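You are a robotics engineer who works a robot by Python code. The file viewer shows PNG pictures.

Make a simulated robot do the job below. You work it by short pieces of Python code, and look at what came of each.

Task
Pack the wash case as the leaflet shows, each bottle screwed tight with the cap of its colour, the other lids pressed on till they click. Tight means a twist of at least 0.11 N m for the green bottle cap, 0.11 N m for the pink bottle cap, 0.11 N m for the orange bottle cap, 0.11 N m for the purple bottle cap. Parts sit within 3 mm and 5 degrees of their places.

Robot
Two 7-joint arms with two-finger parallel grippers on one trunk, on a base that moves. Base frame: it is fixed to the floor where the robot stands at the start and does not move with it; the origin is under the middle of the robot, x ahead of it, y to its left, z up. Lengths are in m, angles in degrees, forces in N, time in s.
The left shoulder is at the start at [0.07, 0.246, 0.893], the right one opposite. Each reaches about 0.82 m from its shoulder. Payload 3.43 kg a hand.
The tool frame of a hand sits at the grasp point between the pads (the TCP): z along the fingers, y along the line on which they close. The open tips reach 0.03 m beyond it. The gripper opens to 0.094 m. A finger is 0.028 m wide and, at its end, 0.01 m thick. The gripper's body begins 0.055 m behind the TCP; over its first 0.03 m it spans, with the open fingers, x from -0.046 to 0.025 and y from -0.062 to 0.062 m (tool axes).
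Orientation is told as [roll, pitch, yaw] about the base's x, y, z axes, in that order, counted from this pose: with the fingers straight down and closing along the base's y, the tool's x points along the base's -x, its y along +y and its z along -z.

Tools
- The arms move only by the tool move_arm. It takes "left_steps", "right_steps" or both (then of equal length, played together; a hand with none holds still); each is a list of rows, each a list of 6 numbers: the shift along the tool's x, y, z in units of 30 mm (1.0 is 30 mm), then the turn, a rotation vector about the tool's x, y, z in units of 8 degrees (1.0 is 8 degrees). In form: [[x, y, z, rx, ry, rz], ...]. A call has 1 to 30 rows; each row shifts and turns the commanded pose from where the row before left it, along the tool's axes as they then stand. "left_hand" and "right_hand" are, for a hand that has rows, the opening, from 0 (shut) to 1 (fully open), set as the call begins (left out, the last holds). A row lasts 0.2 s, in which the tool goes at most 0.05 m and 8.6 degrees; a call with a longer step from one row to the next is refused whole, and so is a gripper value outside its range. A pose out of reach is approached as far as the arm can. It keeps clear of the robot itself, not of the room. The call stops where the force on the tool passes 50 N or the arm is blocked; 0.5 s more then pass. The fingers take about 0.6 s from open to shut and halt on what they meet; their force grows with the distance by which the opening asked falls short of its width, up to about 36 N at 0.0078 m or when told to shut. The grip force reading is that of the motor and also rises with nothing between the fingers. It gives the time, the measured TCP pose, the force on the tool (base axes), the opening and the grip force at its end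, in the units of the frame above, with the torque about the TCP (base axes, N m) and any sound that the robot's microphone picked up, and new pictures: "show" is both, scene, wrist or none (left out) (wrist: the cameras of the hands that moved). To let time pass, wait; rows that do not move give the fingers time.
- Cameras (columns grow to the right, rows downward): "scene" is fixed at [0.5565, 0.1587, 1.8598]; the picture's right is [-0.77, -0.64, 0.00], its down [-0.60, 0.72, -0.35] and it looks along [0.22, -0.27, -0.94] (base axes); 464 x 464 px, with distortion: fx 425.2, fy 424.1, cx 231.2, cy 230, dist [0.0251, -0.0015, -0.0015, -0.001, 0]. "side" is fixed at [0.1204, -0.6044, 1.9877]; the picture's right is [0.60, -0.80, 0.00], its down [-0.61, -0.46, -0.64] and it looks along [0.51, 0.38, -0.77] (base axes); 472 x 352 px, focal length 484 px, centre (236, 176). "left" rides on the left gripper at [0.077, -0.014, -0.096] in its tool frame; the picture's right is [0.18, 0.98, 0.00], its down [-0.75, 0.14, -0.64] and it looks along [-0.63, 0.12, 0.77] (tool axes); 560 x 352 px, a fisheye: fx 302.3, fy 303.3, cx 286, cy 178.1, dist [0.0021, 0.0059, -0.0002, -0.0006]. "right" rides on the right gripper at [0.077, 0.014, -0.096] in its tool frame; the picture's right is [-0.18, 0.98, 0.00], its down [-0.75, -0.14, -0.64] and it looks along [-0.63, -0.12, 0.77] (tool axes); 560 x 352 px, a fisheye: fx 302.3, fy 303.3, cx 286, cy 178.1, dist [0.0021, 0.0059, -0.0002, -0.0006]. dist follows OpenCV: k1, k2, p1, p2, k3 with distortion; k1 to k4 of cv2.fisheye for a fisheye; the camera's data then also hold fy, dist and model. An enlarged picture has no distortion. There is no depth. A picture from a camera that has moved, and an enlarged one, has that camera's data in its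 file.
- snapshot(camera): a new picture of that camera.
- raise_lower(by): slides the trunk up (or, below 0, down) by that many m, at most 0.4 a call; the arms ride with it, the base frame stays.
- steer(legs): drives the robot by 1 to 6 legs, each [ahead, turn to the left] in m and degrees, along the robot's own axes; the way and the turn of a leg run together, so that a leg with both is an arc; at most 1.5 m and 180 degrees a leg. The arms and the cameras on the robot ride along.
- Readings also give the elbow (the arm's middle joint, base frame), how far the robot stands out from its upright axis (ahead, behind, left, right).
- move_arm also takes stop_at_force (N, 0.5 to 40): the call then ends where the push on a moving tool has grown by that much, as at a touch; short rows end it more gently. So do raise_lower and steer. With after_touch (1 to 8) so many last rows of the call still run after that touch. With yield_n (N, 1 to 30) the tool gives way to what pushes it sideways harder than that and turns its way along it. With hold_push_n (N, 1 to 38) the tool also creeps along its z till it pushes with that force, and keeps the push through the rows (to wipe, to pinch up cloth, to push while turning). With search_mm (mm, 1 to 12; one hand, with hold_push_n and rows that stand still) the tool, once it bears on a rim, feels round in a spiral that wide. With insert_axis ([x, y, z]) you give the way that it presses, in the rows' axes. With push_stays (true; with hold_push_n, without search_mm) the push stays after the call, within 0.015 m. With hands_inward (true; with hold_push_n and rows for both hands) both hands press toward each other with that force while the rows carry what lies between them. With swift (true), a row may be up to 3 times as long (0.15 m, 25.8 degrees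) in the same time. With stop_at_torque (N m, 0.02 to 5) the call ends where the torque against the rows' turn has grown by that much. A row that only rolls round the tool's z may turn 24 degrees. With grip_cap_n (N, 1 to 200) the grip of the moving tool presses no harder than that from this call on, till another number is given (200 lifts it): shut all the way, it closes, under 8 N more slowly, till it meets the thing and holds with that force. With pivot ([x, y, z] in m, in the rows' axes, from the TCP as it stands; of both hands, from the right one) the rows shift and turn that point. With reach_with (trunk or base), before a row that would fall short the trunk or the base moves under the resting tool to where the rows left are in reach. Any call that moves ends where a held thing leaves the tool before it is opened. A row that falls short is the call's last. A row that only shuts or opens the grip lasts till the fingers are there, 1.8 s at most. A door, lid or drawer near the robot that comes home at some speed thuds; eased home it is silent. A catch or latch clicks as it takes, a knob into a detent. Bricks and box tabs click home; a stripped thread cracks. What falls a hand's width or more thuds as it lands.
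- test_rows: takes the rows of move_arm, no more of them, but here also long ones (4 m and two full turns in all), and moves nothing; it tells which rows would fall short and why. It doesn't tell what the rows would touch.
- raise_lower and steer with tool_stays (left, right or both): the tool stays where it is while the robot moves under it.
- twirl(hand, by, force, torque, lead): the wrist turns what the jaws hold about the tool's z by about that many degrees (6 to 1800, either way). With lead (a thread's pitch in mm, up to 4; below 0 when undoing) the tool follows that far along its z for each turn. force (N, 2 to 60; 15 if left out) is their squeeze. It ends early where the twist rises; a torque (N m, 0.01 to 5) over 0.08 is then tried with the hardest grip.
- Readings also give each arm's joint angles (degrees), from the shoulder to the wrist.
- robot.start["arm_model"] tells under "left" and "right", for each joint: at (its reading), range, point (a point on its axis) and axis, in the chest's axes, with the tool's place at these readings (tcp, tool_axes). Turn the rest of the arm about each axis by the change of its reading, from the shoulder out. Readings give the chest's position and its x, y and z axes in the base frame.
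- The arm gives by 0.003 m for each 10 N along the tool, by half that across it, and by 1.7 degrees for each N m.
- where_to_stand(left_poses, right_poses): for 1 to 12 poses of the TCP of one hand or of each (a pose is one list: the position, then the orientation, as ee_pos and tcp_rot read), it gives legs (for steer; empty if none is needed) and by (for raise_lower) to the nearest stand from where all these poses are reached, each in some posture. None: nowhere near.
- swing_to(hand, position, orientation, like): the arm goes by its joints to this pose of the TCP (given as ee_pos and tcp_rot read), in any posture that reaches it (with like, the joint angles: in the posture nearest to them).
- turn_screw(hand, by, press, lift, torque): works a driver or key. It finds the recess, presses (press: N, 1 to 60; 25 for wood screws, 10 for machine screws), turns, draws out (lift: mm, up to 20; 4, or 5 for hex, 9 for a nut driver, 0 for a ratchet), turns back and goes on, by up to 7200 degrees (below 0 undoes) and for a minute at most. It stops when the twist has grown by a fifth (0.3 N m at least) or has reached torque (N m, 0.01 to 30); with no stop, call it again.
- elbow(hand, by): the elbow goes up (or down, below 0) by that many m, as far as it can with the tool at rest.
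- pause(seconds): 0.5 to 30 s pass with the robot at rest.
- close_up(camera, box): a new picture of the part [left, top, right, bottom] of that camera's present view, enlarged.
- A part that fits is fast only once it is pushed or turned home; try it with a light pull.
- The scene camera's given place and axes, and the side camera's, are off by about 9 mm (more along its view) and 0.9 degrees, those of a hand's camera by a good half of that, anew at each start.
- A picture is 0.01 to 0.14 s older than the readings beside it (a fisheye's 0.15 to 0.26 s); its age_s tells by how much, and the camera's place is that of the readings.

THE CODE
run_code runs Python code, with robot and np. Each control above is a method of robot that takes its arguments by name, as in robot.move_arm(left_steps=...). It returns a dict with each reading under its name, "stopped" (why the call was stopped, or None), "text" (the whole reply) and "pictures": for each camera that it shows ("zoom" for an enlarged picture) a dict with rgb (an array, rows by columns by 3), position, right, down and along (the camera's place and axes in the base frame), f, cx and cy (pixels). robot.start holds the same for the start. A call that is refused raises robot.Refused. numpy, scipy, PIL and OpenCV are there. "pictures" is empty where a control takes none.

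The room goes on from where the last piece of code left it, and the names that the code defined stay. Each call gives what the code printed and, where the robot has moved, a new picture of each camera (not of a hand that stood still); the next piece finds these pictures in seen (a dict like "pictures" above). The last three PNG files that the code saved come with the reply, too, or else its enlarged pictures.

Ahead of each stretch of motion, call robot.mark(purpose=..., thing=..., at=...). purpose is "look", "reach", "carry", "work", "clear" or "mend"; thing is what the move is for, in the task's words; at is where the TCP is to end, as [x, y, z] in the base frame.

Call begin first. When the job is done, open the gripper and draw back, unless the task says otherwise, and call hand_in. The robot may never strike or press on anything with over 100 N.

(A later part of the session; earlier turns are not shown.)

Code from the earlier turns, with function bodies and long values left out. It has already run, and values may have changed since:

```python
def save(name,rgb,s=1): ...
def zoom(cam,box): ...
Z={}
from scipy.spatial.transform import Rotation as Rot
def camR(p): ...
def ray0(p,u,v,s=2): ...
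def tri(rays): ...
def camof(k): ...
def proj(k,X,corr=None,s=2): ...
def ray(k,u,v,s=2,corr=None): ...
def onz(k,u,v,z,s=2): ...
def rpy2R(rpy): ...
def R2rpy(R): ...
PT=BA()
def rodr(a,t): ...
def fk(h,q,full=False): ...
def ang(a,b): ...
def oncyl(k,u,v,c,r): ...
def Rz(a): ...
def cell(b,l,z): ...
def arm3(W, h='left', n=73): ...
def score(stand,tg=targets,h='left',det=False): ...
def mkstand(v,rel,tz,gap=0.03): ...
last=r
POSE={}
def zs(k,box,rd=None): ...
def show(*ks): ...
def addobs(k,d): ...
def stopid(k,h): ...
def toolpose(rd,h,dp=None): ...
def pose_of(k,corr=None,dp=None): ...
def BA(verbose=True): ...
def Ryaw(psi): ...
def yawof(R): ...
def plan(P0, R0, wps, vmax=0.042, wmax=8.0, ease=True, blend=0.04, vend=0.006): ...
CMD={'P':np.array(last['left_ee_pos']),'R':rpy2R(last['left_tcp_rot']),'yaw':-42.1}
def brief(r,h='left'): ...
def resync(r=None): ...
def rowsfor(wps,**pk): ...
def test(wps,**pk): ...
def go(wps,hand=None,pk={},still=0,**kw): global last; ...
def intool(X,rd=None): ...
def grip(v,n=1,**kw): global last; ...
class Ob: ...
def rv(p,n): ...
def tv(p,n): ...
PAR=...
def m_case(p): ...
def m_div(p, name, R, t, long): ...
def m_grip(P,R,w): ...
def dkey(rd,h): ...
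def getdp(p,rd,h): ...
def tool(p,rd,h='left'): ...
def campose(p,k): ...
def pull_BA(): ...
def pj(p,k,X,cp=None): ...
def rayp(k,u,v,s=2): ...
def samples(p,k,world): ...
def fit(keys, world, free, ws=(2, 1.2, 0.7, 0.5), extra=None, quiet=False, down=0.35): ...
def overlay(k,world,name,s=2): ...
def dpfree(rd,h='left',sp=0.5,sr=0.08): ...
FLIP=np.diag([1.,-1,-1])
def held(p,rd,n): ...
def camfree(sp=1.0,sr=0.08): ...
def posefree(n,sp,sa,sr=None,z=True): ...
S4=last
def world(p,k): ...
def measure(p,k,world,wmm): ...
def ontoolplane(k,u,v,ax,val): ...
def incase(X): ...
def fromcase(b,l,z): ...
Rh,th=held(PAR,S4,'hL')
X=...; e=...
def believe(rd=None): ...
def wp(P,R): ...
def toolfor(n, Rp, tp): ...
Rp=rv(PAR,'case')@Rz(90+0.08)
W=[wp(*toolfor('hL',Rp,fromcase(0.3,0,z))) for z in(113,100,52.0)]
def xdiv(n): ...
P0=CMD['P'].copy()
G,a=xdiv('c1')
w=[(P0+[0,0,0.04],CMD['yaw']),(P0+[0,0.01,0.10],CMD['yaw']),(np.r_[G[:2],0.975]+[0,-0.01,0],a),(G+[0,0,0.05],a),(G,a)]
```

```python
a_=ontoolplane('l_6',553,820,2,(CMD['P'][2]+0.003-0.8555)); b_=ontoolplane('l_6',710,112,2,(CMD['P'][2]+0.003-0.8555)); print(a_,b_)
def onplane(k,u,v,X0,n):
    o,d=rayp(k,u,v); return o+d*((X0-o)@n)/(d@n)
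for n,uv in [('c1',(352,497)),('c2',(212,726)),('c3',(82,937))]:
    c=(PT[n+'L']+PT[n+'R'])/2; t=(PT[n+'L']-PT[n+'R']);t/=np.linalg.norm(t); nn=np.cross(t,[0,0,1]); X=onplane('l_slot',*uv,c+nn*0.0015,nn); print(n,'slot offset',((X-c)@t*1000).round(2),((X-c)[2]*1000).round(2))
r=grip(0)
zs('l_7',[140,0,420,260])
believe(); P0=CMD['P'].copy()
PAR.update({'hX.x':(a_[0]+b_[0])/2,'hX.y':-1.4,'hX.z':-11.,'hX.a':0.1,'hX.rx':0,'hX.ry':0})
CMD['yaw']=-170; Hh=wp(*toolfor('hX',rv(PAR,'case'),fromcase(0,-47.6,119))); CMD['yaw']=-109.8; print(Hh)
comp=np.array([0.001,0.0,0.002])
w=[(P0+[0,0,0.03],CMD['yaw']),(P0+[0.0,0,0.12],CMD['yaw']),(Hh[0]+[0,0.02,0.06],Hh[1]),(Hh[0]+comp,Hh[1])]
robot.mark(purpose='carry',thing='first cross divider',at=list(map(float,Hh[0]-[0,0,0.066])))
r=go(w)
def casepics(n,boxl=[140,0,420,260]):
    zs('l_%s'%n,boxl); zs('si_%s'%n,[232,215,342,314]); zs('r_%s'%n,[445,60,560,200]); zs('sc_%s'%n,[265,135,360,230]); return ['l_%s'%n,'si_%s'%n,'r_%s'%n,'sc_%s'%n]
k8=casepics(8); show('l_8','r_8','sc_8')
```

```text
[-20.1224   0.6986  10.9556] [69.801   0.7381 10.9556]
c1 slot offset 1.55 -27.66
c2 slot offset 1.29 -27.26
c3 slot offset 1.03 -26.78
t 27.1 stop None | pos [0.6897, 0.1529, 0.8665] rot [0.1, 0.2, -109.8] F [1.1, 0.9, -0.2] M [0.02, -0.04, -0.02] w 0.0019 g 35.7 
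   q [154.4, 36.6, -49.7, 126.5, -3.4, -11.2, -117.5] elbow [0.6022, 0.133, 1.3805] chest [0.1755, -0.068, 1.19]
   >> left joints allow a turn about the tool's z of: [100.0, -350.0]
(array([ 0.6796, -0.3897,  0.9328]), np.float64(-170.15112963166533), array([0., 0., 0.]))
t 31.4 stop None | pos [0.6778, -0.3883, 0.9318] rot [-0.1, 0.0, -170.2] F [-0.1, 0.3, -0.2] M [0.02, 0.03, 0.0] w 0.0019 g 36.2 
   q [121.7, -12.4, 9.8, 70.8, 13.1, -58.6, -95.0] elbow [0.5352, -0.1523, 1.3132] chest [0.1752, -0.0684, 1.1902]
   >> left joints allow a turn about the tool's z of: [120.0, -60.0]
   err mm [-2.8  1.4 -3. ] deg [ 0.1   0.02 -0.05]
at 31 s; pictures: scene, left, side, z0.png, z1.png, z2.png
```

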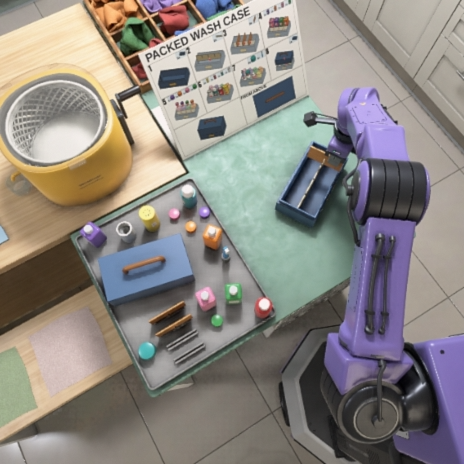

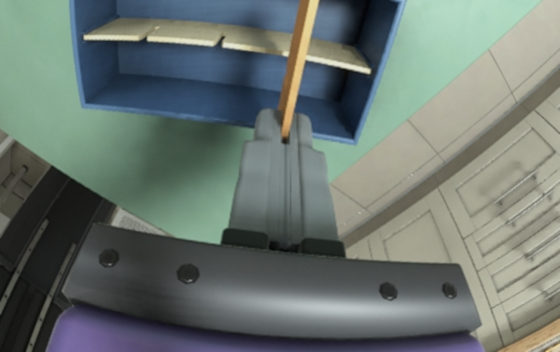

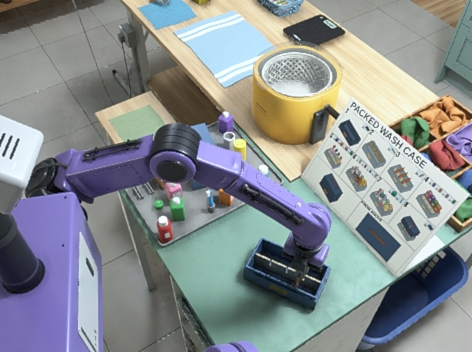

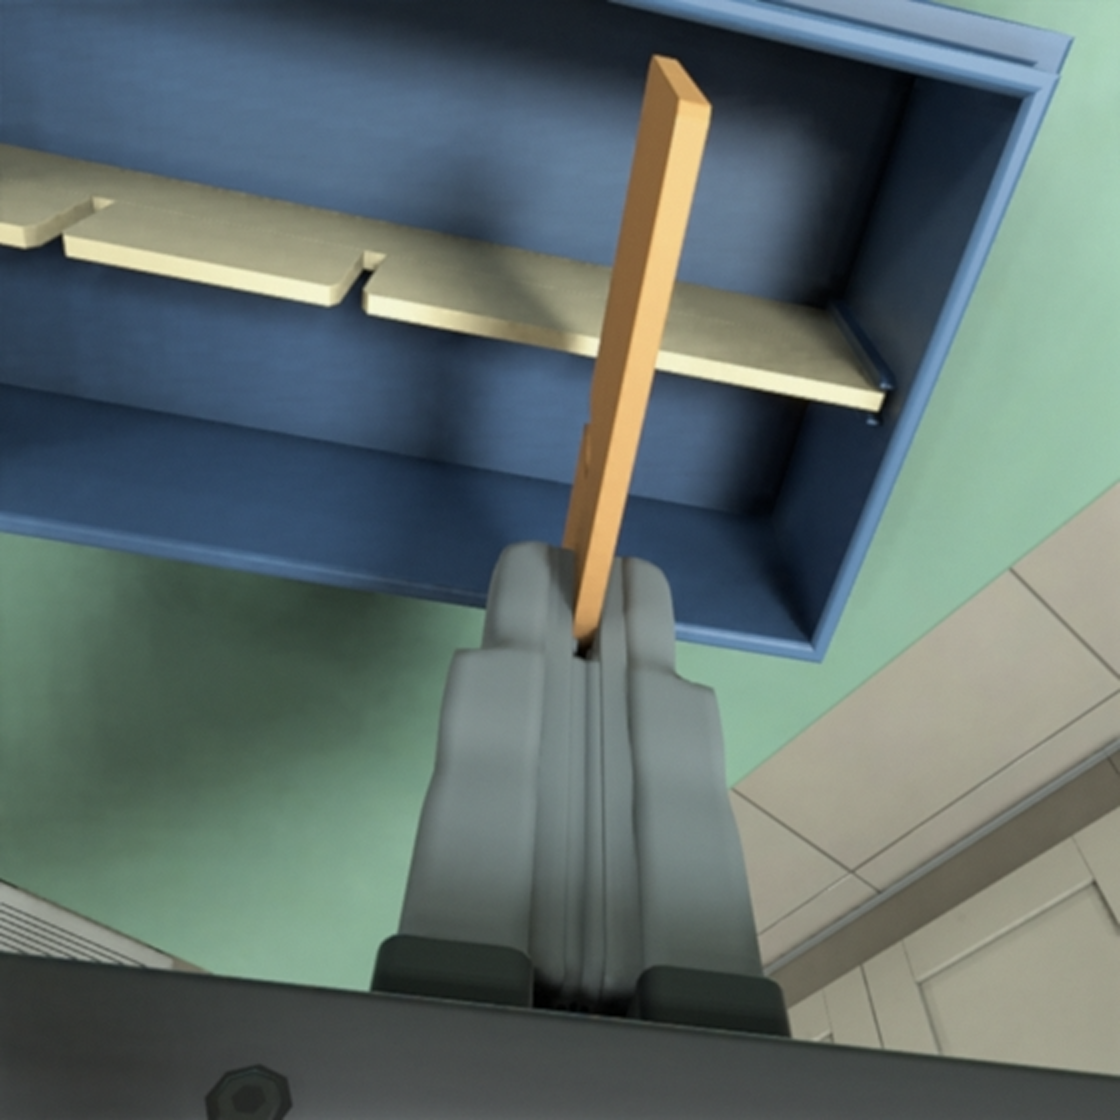

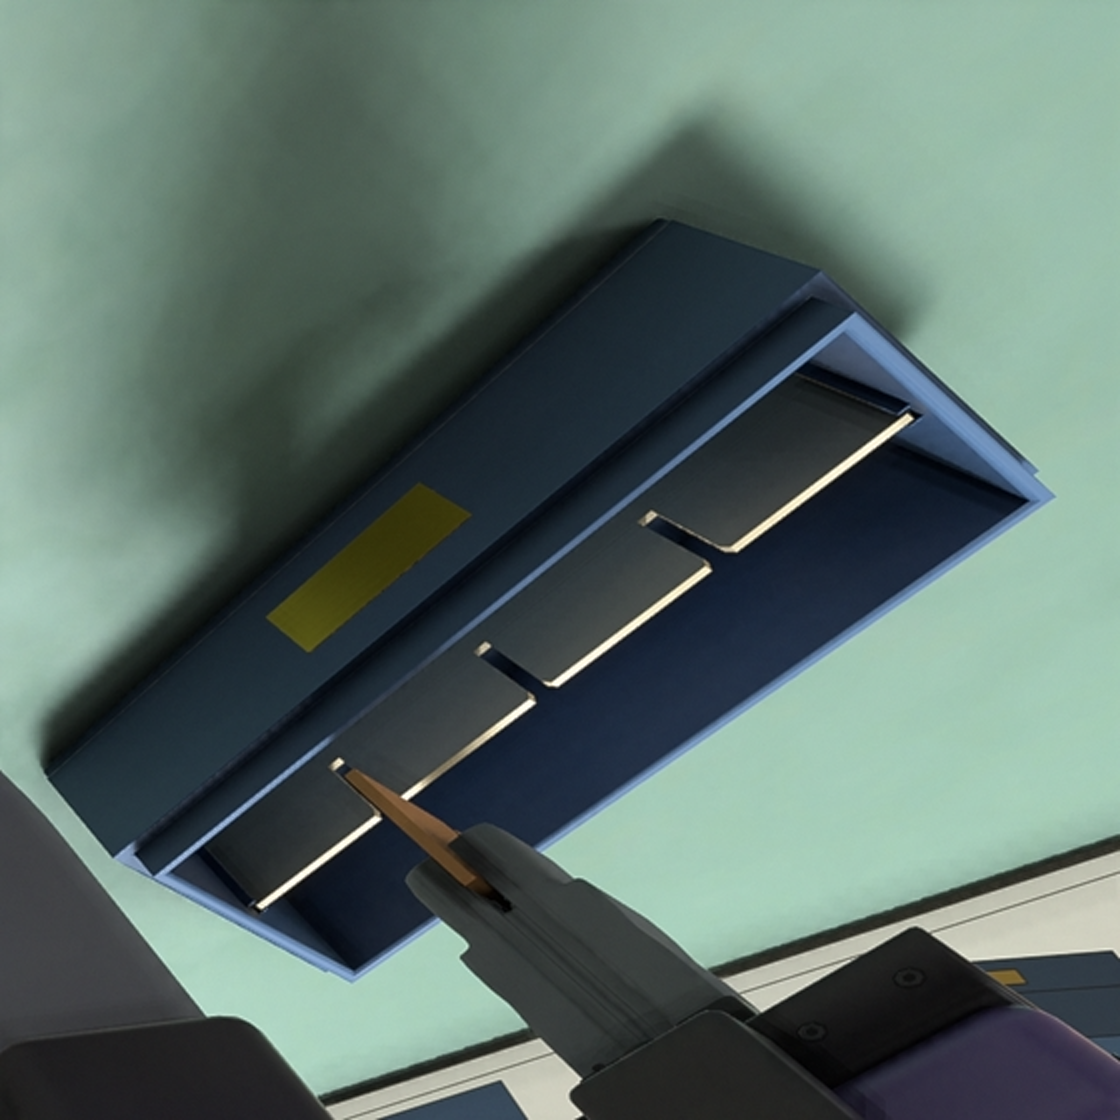

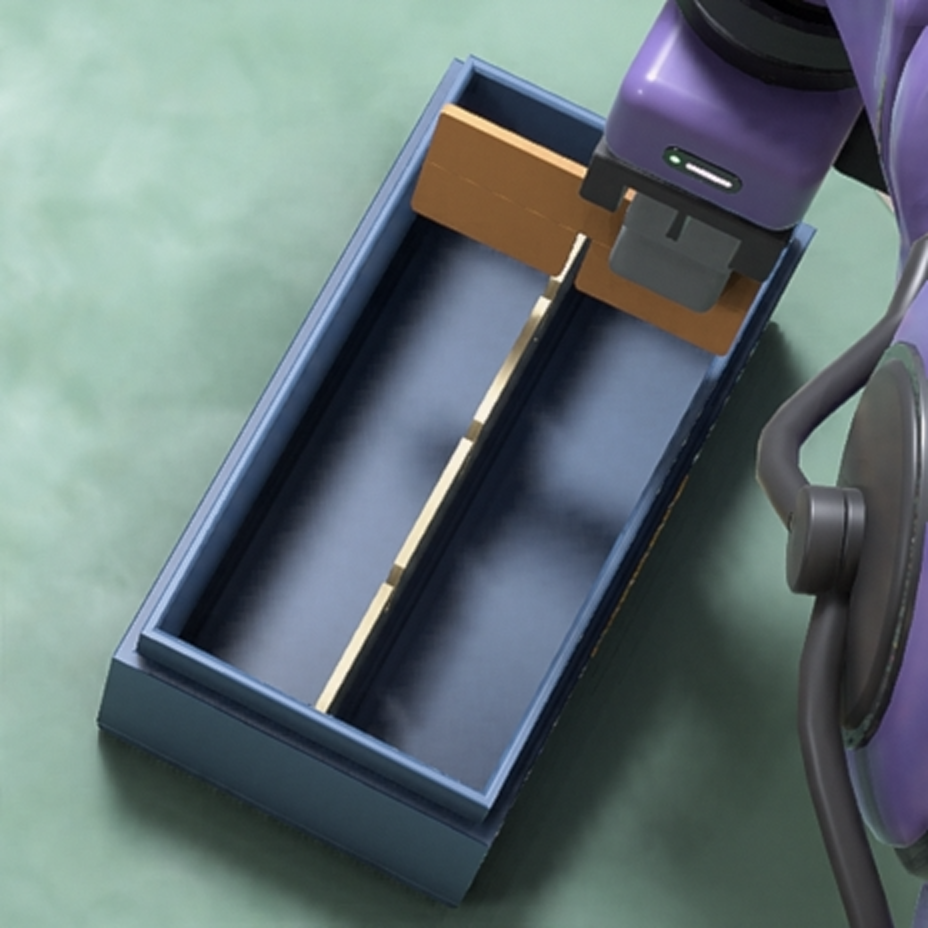

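```python
PAR.update({'dH':50.,'pL.x':0.,'pL.y':0.,'pL.z':53.,'pL.a':90.,'dC':46.})
INCASE=[('pL',22.3,lambda p,R,t:m_div(p,'pL',R,t,True))]
HELD=[('hL',17,22,lambda p,R,t:m_div(p,'hL',R,t,True)),('hX',27,999,lambda p,R,t:m_div(p,'hX',R,t,False))]
def world(p,k):
    rd=POSE[k]; c=m_case(p); W=[c,m_grip(*tool(p,rd),rd['left_width'])]
    if camof(k)=='right': W.append(m_grip(*tool(p,rd,'right'),0.094))
    for n,t0,f in INCASE:
        if rd['time']>t0: W.append(f(p,c.R@rv(p,n),c.t+c.R@tv(p,n)))
    for n,t0,t1,f in HELD:
        if t0<rd['time']<t1: W.append(f(p,*held(p,rd,n)))
    return W
S6=POSE['r_6']; S8=last
fit(['si_6','r_6','sc_6'],world,{**posefree('pL',1,.3,.5),**posefree('case',.3,.1,z=False),**dpfree(S6,'right'),'pitch':(None,.3),'dL':(None,.5)},ws=(1,.7,.5))
def heldfit(keys,n,extra={},ws=(2,1.2,.7,.5)):
    rd=POSE[keys[0]]
    fit(keys,world,{**posefree(n,1.5,.6,.6),**dpfree(rd,'left',.8,.12),**dpfree(rd,'right'),**extra},ws=ws)
    R,t=held(PAR,rd,n); Rc=rv(PAR,'case').T@R; print('held in case',incase(t).round(2),'rot',Rot.from_matrix(Rc).as_euler('zyx',degrees=True).round(2)); return R,t
R,t=heldfit(k8,'hX',{'dC':(None,.5)})
print(incase(t+R@[.046,0,-.05]),incase(t+R@[0,0,-.05]),incase(t+R@[-.046,0,-.05]))
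overlay('l_8',world,'z0.png'); overlay('sc_8',world,'z1.png'); overlay('r_8',world,'z2.png')
```

```text
n {'si_6': 277, 'r_6': 179, 'sc_6': 381} med|r| 0.33
pL.x=0.38(0.11)  pL.y=-0.01(0.14)  pL.a=90.09(0.10)  pL.z=53.21(0.25)  pL.rx=0.12(0.24)  pL.ry=0.30(0.14)  case.x=696.20(0.05)  case.y=-339.94(0.06)  case.a=10.02(0.04)  pitch=47.77(0.14)  dL=94.35(0.50)
   dp_right_26.50 [ 0.21  0.08  0.08  0.02 -0.02 -0.03] [0.38 0.4  0.41 0.06 0.05 0.05]
n {'l_8': 175, 'si_8': 221, 'r_8': 195, 'sc_8': 393} med|r| 0.46
hX.x=23.56(0.29)  hX.y=-0.81(0.16)  hX.a=0.18(0.24)  hX.z=-11.95(0.49)  hX.rx=0.34(0.18)  hX.ry=0.18(0.42)  dC=45.83(0.14)
   dp_left_31.40 [ 0.27  0.25 -0.14 -0.01  0.03  0.02] [0.17 0.26 0.3  0.1  0.11 0.08]
   dp_right_31.40 [-0.36 -0.04 -0.22 -0.01  0.07  0.  ] [0.39 0.4  0.41 0.06 0.05 0.05]
held in case [ -2.67 -45.09 116.93] rot [-0.01  0.21  0.44]
[ 43.1501 -44.72    66.7593] [ -2.8496 -44.7099  66.9277] [-48.8493 -44.6997  67.0961]
at 31 s; pictures: z0.png, z1.png, z2.png
```

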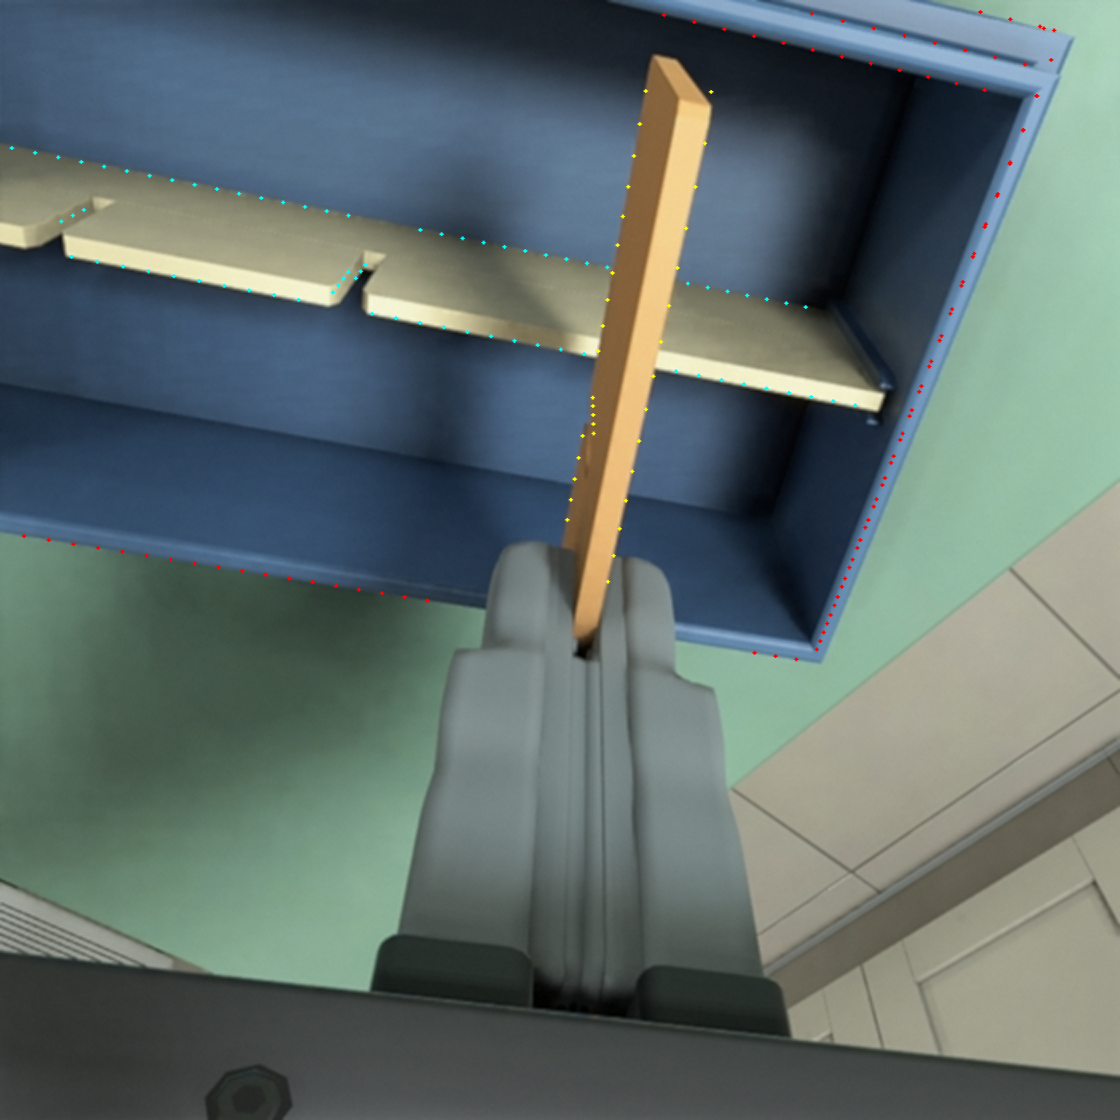

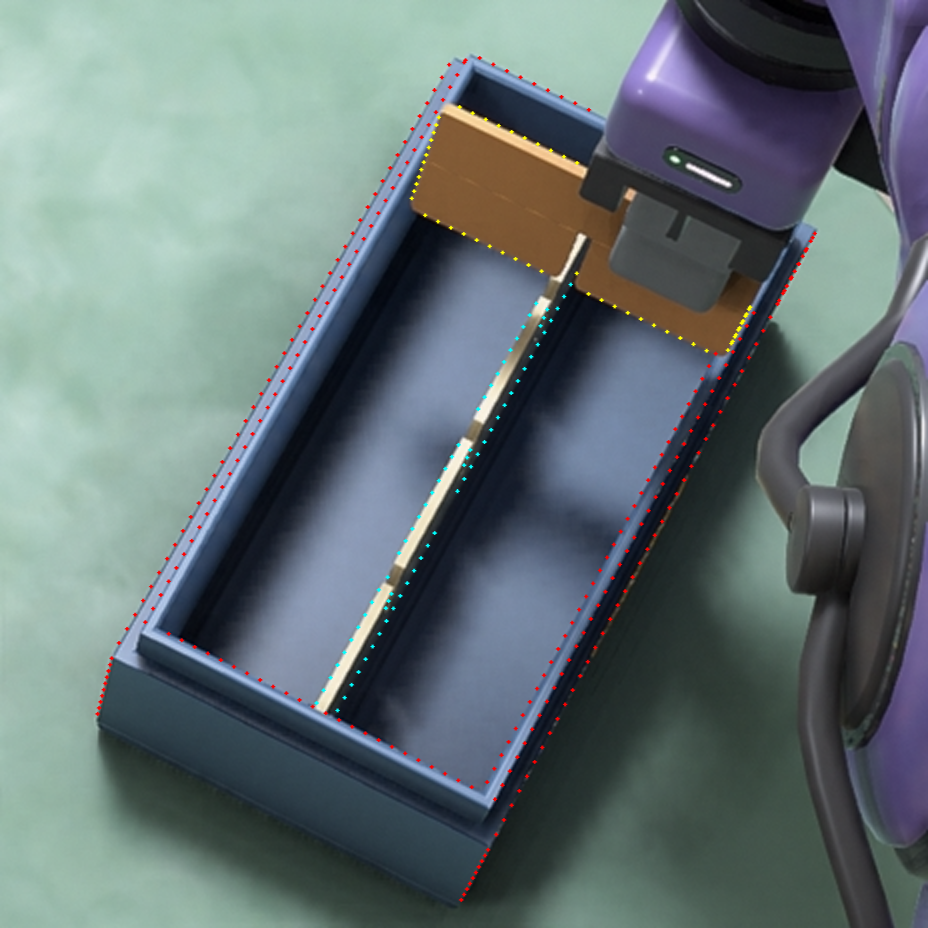

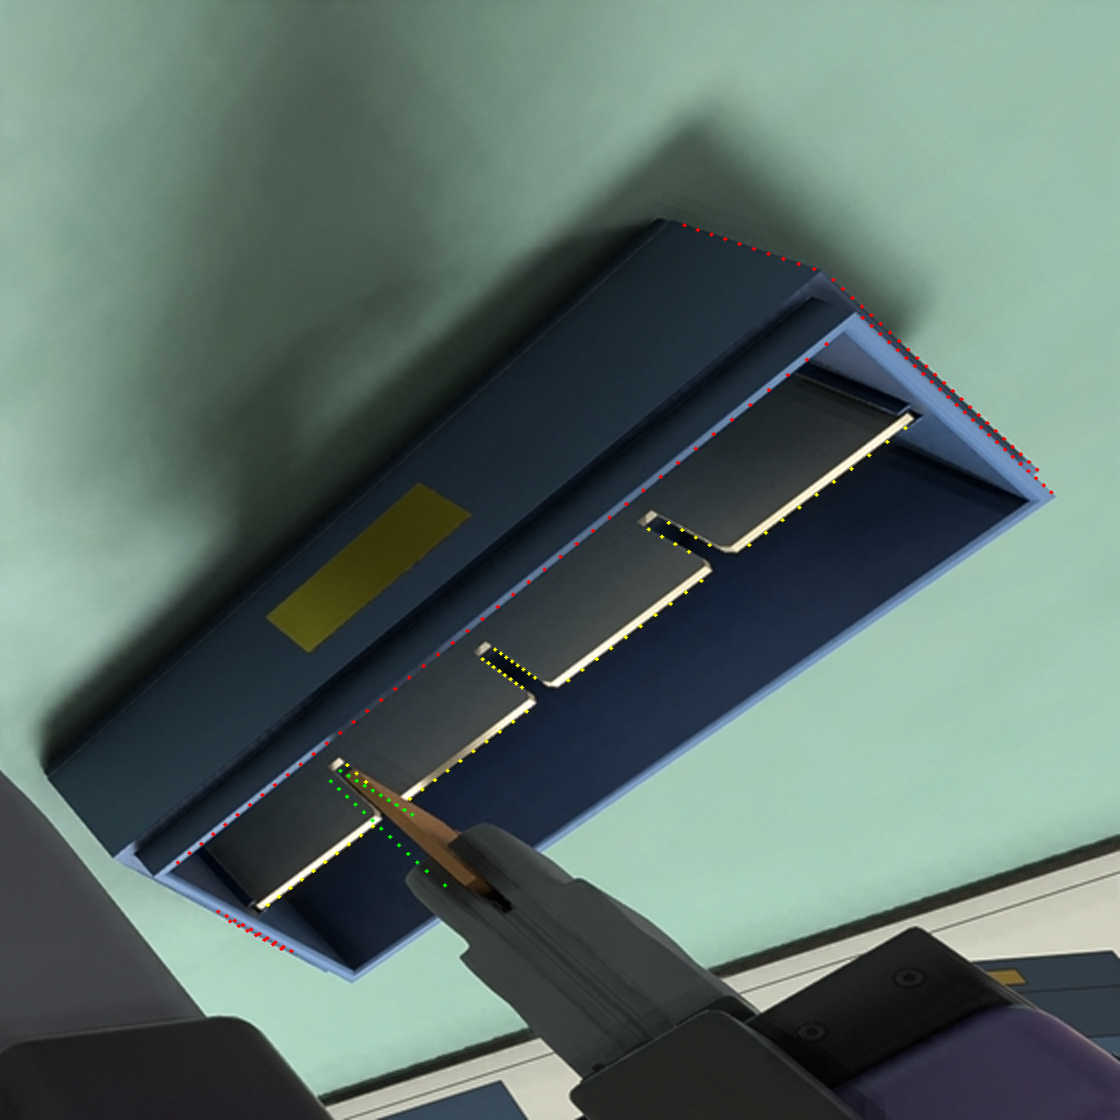

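```python
for k in k8: print(k,Z[k]['age_s'],Z[k]['position'])
rr=robot.close_up(camera='right',box=[445,60,560,200]); print(rr['text']); print({a:b for a,b in rr['pictures']['zoom'].items() if a!='rgb'})
print(np.abs(rr['pictures']['zoom']['rgb'].astype(int)-Z['r_8']['rgb']).mean())
zs('r_8z',[470,130,530,190]); overlay('r_8z',world,'z0.png'); overlay('si_8',world,'z1.png')
```

```text
l_8 0.168 [ 0.7513 -0.3609  1.0293]
si_8 0.033 [ 0.1204 -0.6044  1.9877]
r_8 0.244 [ 0.2379 -0.4164  1.216 ]
sc_8 0.043 [0.5565 0.1587 1.8598]
2.35 times; it has an f, cx and cy of its own
{'position': array([ 0.2379, -0.4164,  1.216 ]), 'right': array([0.7938, 0.6082, 0.0026]), 'down': array([ 0.4641, -0.6085,  0.6436]), 'along': array([ 0.3931, -0.5097, -0.7654]), 'f': 710.2, 'cx': -412.7, 'cy': 452.9, 'age_s': 0.244}
0.8611235119047619
at 31 s; pictures: z0.png, z1.png
```

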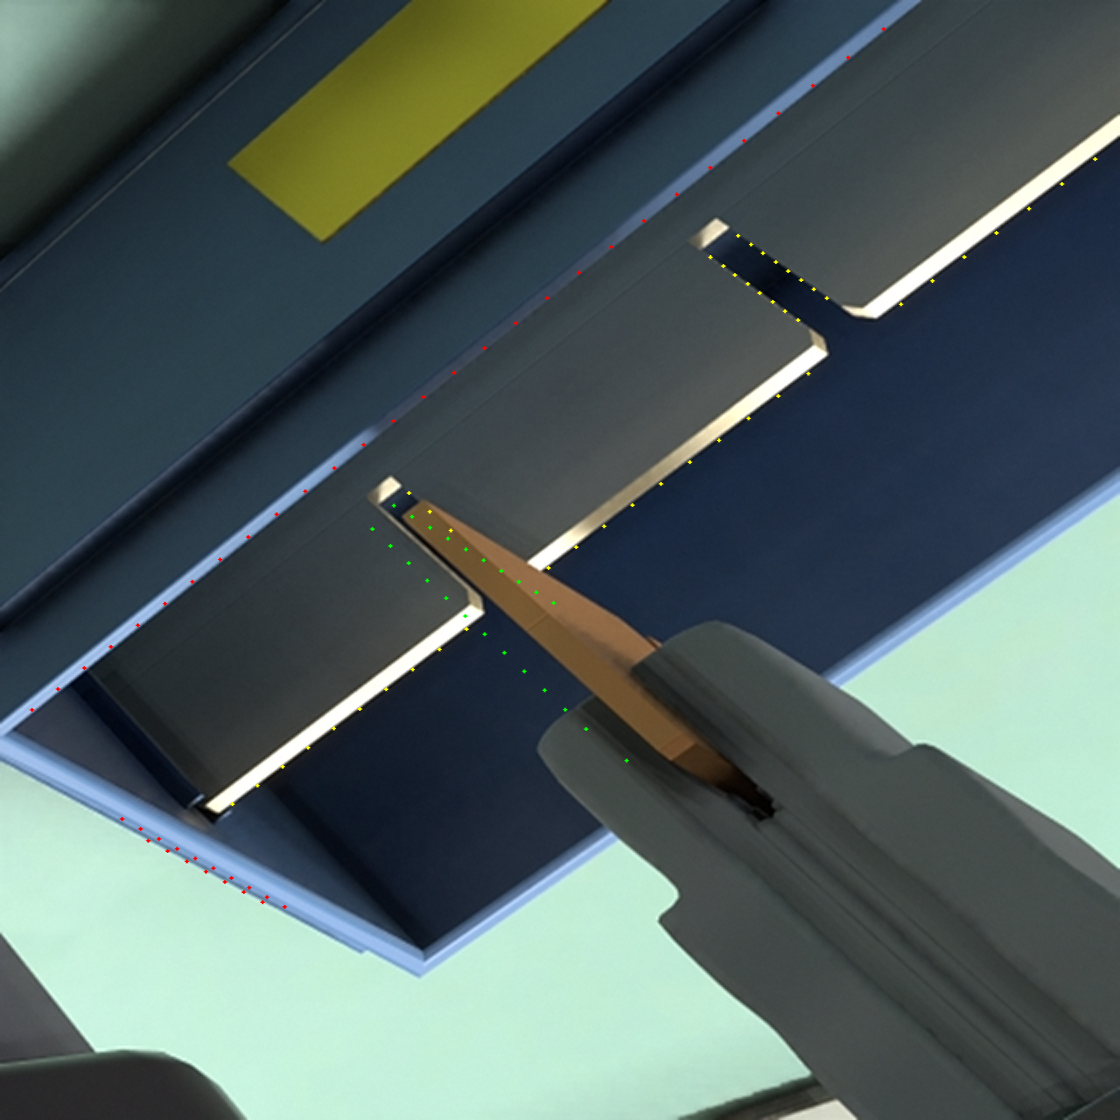

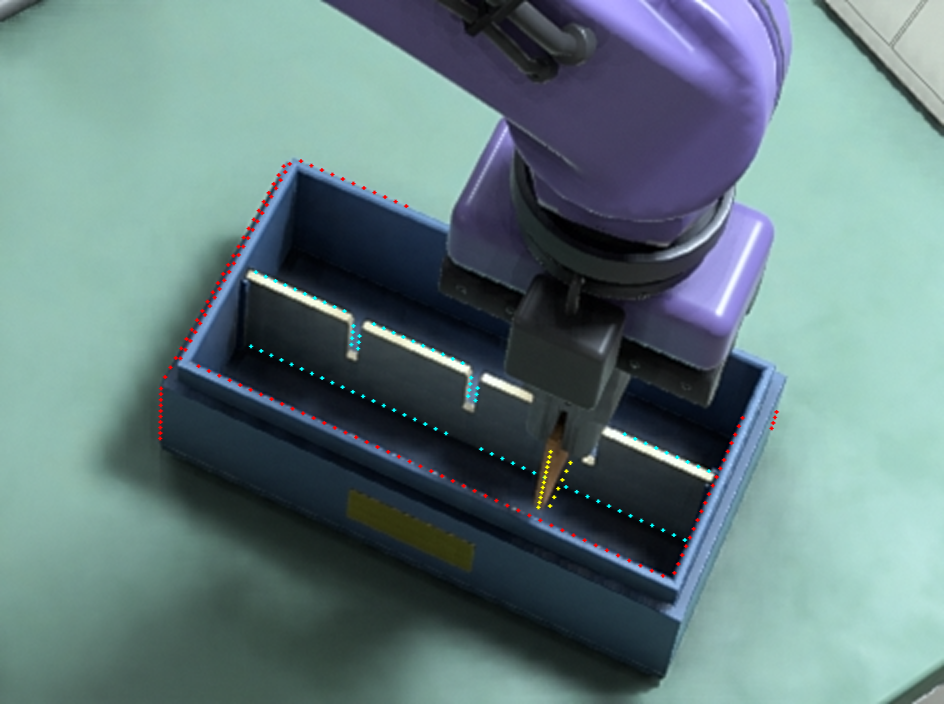

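```python
last=robot.pause(seconds=0.5); brief(last)
k9=casepics(9); S9=last
PAR.update({'hX.x':23.6,'hX.y':-1.2,'hX.z':-11.3,'hX.a':0.1,'hX.rx':0,'hX.ry':0})
R,t=heldfit(k9,'hX',{'dC':(None,.3)})
print(incase(t+R@[.046,0,-.05]),incase(t+R@[0,0,-.05]),incase(t+R@[-.046,0,-.05]))
overlay('l_9',world,'z0.png'); overlay('si_9',world,'z1.png'); overlay('r_9',world,'z2.png')
```

```text
t 31.9 stop None | pos [0.6778, -0.388, 0.9316] rot [-0.1, 0.0, -170.2] F [0.0, 0.4, -0.9] M [-0.02, 0.01, -0.01] w 0.0019 g 36.3 
   q [121.7, -12.4, 9.8, 70.8, 13.1, -58.6, -95.0] elbow [0.5352, -0.1523, 1.3132] chest [0.1753, -0.0682, 1.1902]
n {'l_9': 202, 'si_9': 235, 'r_9': 206, 'sc_9': 386} med|r| 0.48
hX.x=23.02(0.35)  hX.y=-0.51(0.13)  hX.a=0.09(0.18)  hX.z=-9.09(0.43)  hX.rx=0.15(0.17)  hX.ry=-0.03(0.40)  dC=45.85(0.27)
   dp_left_31.90 [ 0.19  1.38 -0.79  0.04  0.06  0.03] [0.16 0.18 0.23 0.1  0.1  0.07]
   dp_right_31.90 [-0.58 -0.11 -0.18 -0.01  0.08  0.01] [0.39 0.39 0.41 0.06 0.05 0.05]
held in case [ -3.05 -43.35 118.92] rot [-0.1   0.03  0.3 ]
[ 42.93   -43.1692  68.9021] [ -3.0699 -43.0883  68.9235] [-49.0698 -43.0075  68.9448]
at 32 s; pictures: scene, side, z0.png, z1.png, z2.png
```

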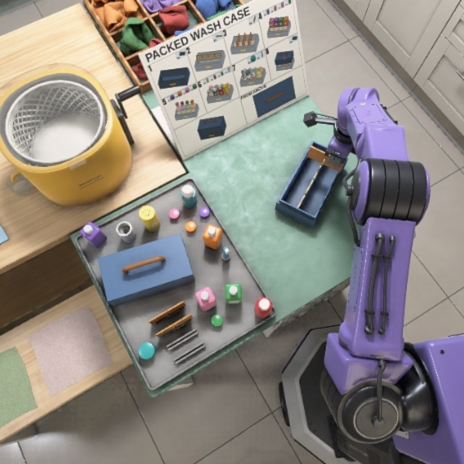

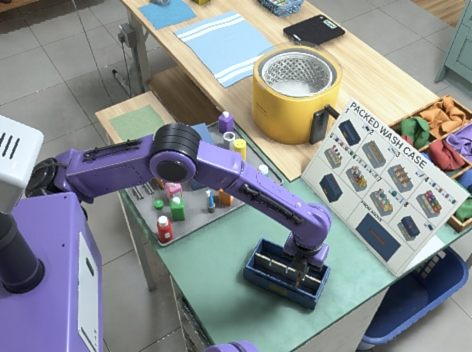

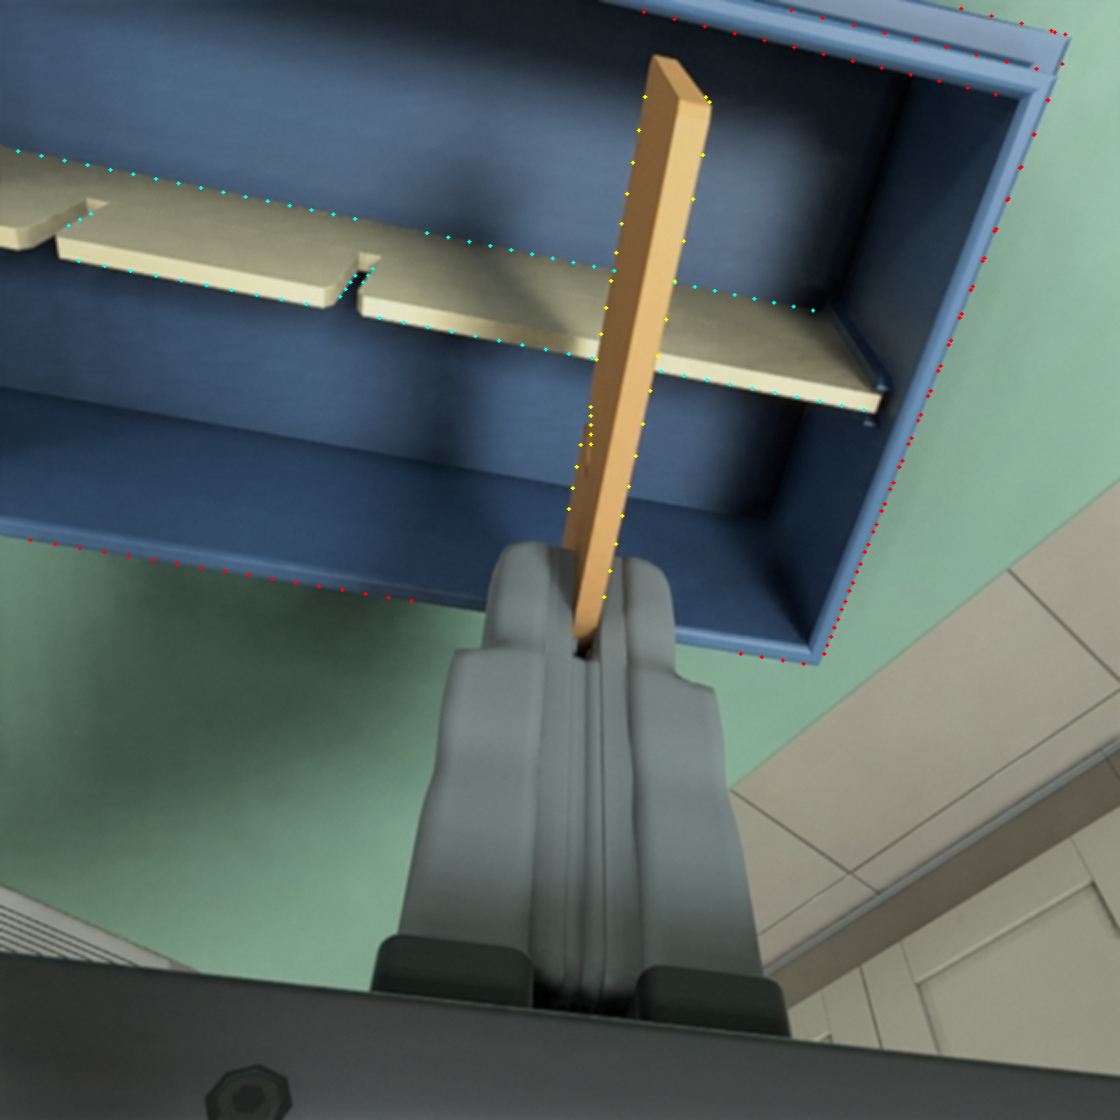

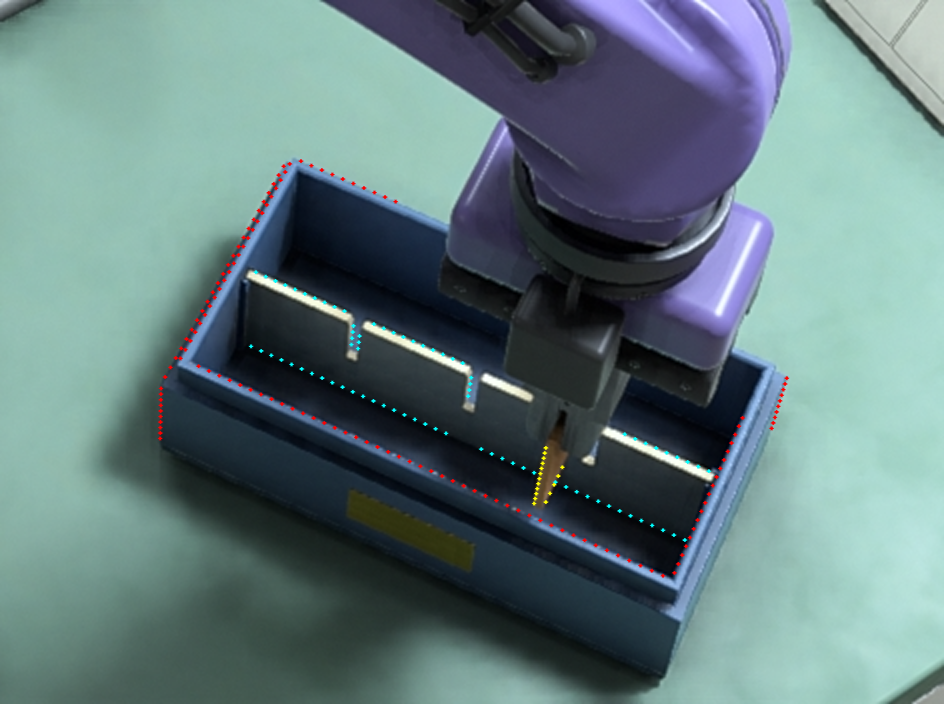

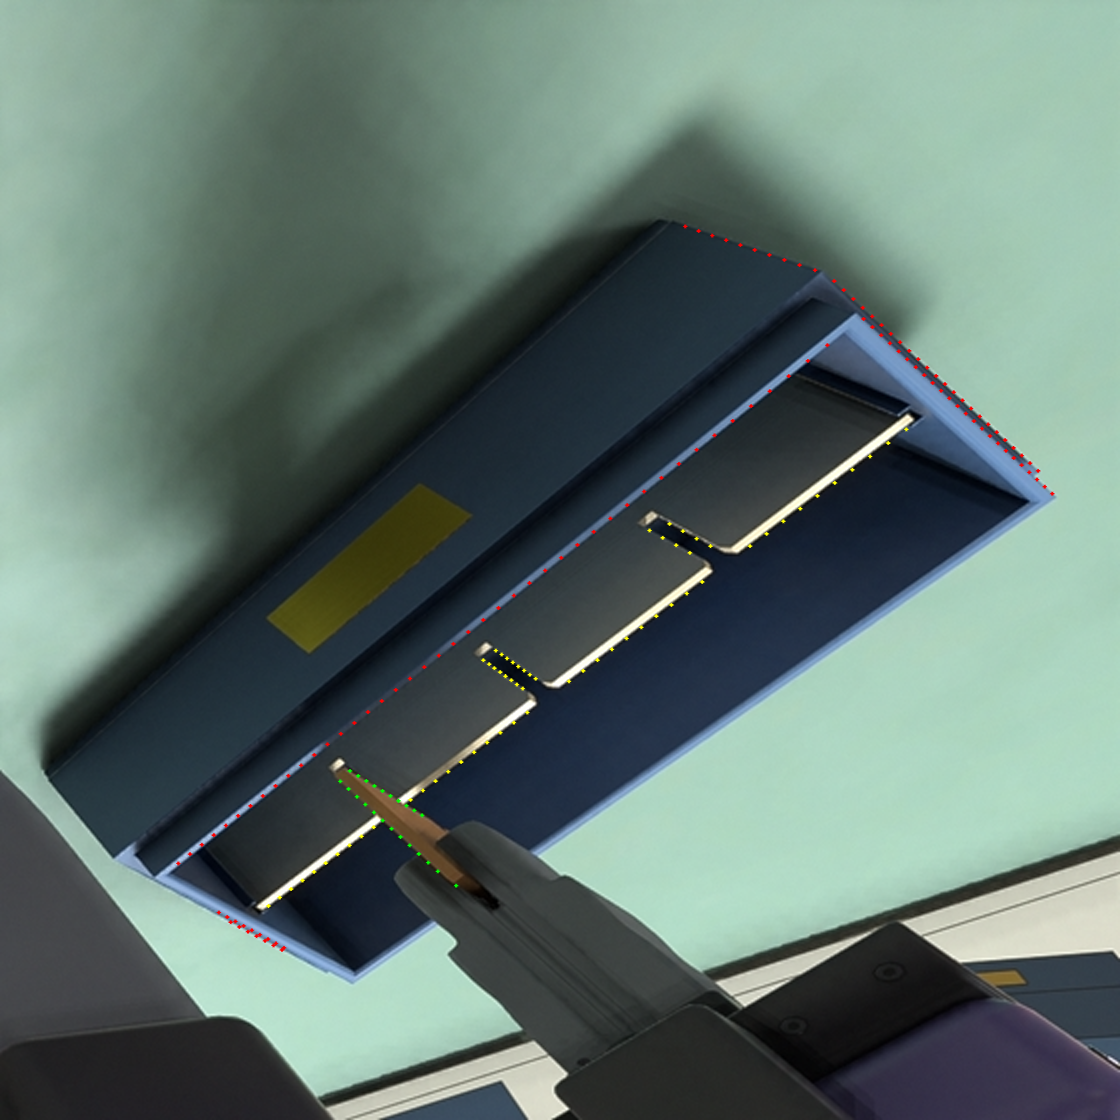

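```python
def insert(n,Rp,b,l,zs_,f=6,vmax=0.005,**kw):
    W=[wp(*toolfor(n,Rp,fromcase(b,l,z))) for z in zs_]
    return go(W,pk=dict(vmax=vmax,blend=0.002),stop_at_force=f,**kw)
believe()
r=insert('hX',rv(PAR,'case'),0.3,-47.6,(115,104,52.))
k10=casepics(10); show('l_10','r_10','sc_10')
```

```text
t 35.6 stop None | pos [0.6837, -0.3912, 0.8678] rot [0.2, 0.2, -170.1] F [0.1, 0.0, -0.3] M [-0.05, 0.01, -0.01] w 0.0019 g 36.1 
   q [111.5, -13.0, 7.9, 64.8, 10.4, -53.5, -96.2] elbow [0.549, -0.1662, 1.2666] chest [0.1754, -0.0682, 1.1902]
   >> left joints allow a turn about the tool's z of: [110.0, -80.0]
   err mm [ 1.7 -1.   3.9] deg [-0.01 -0.23 -0.03]
at 36 s; pictures: scene, left, side, z0.png, z1.png, z2.png
```

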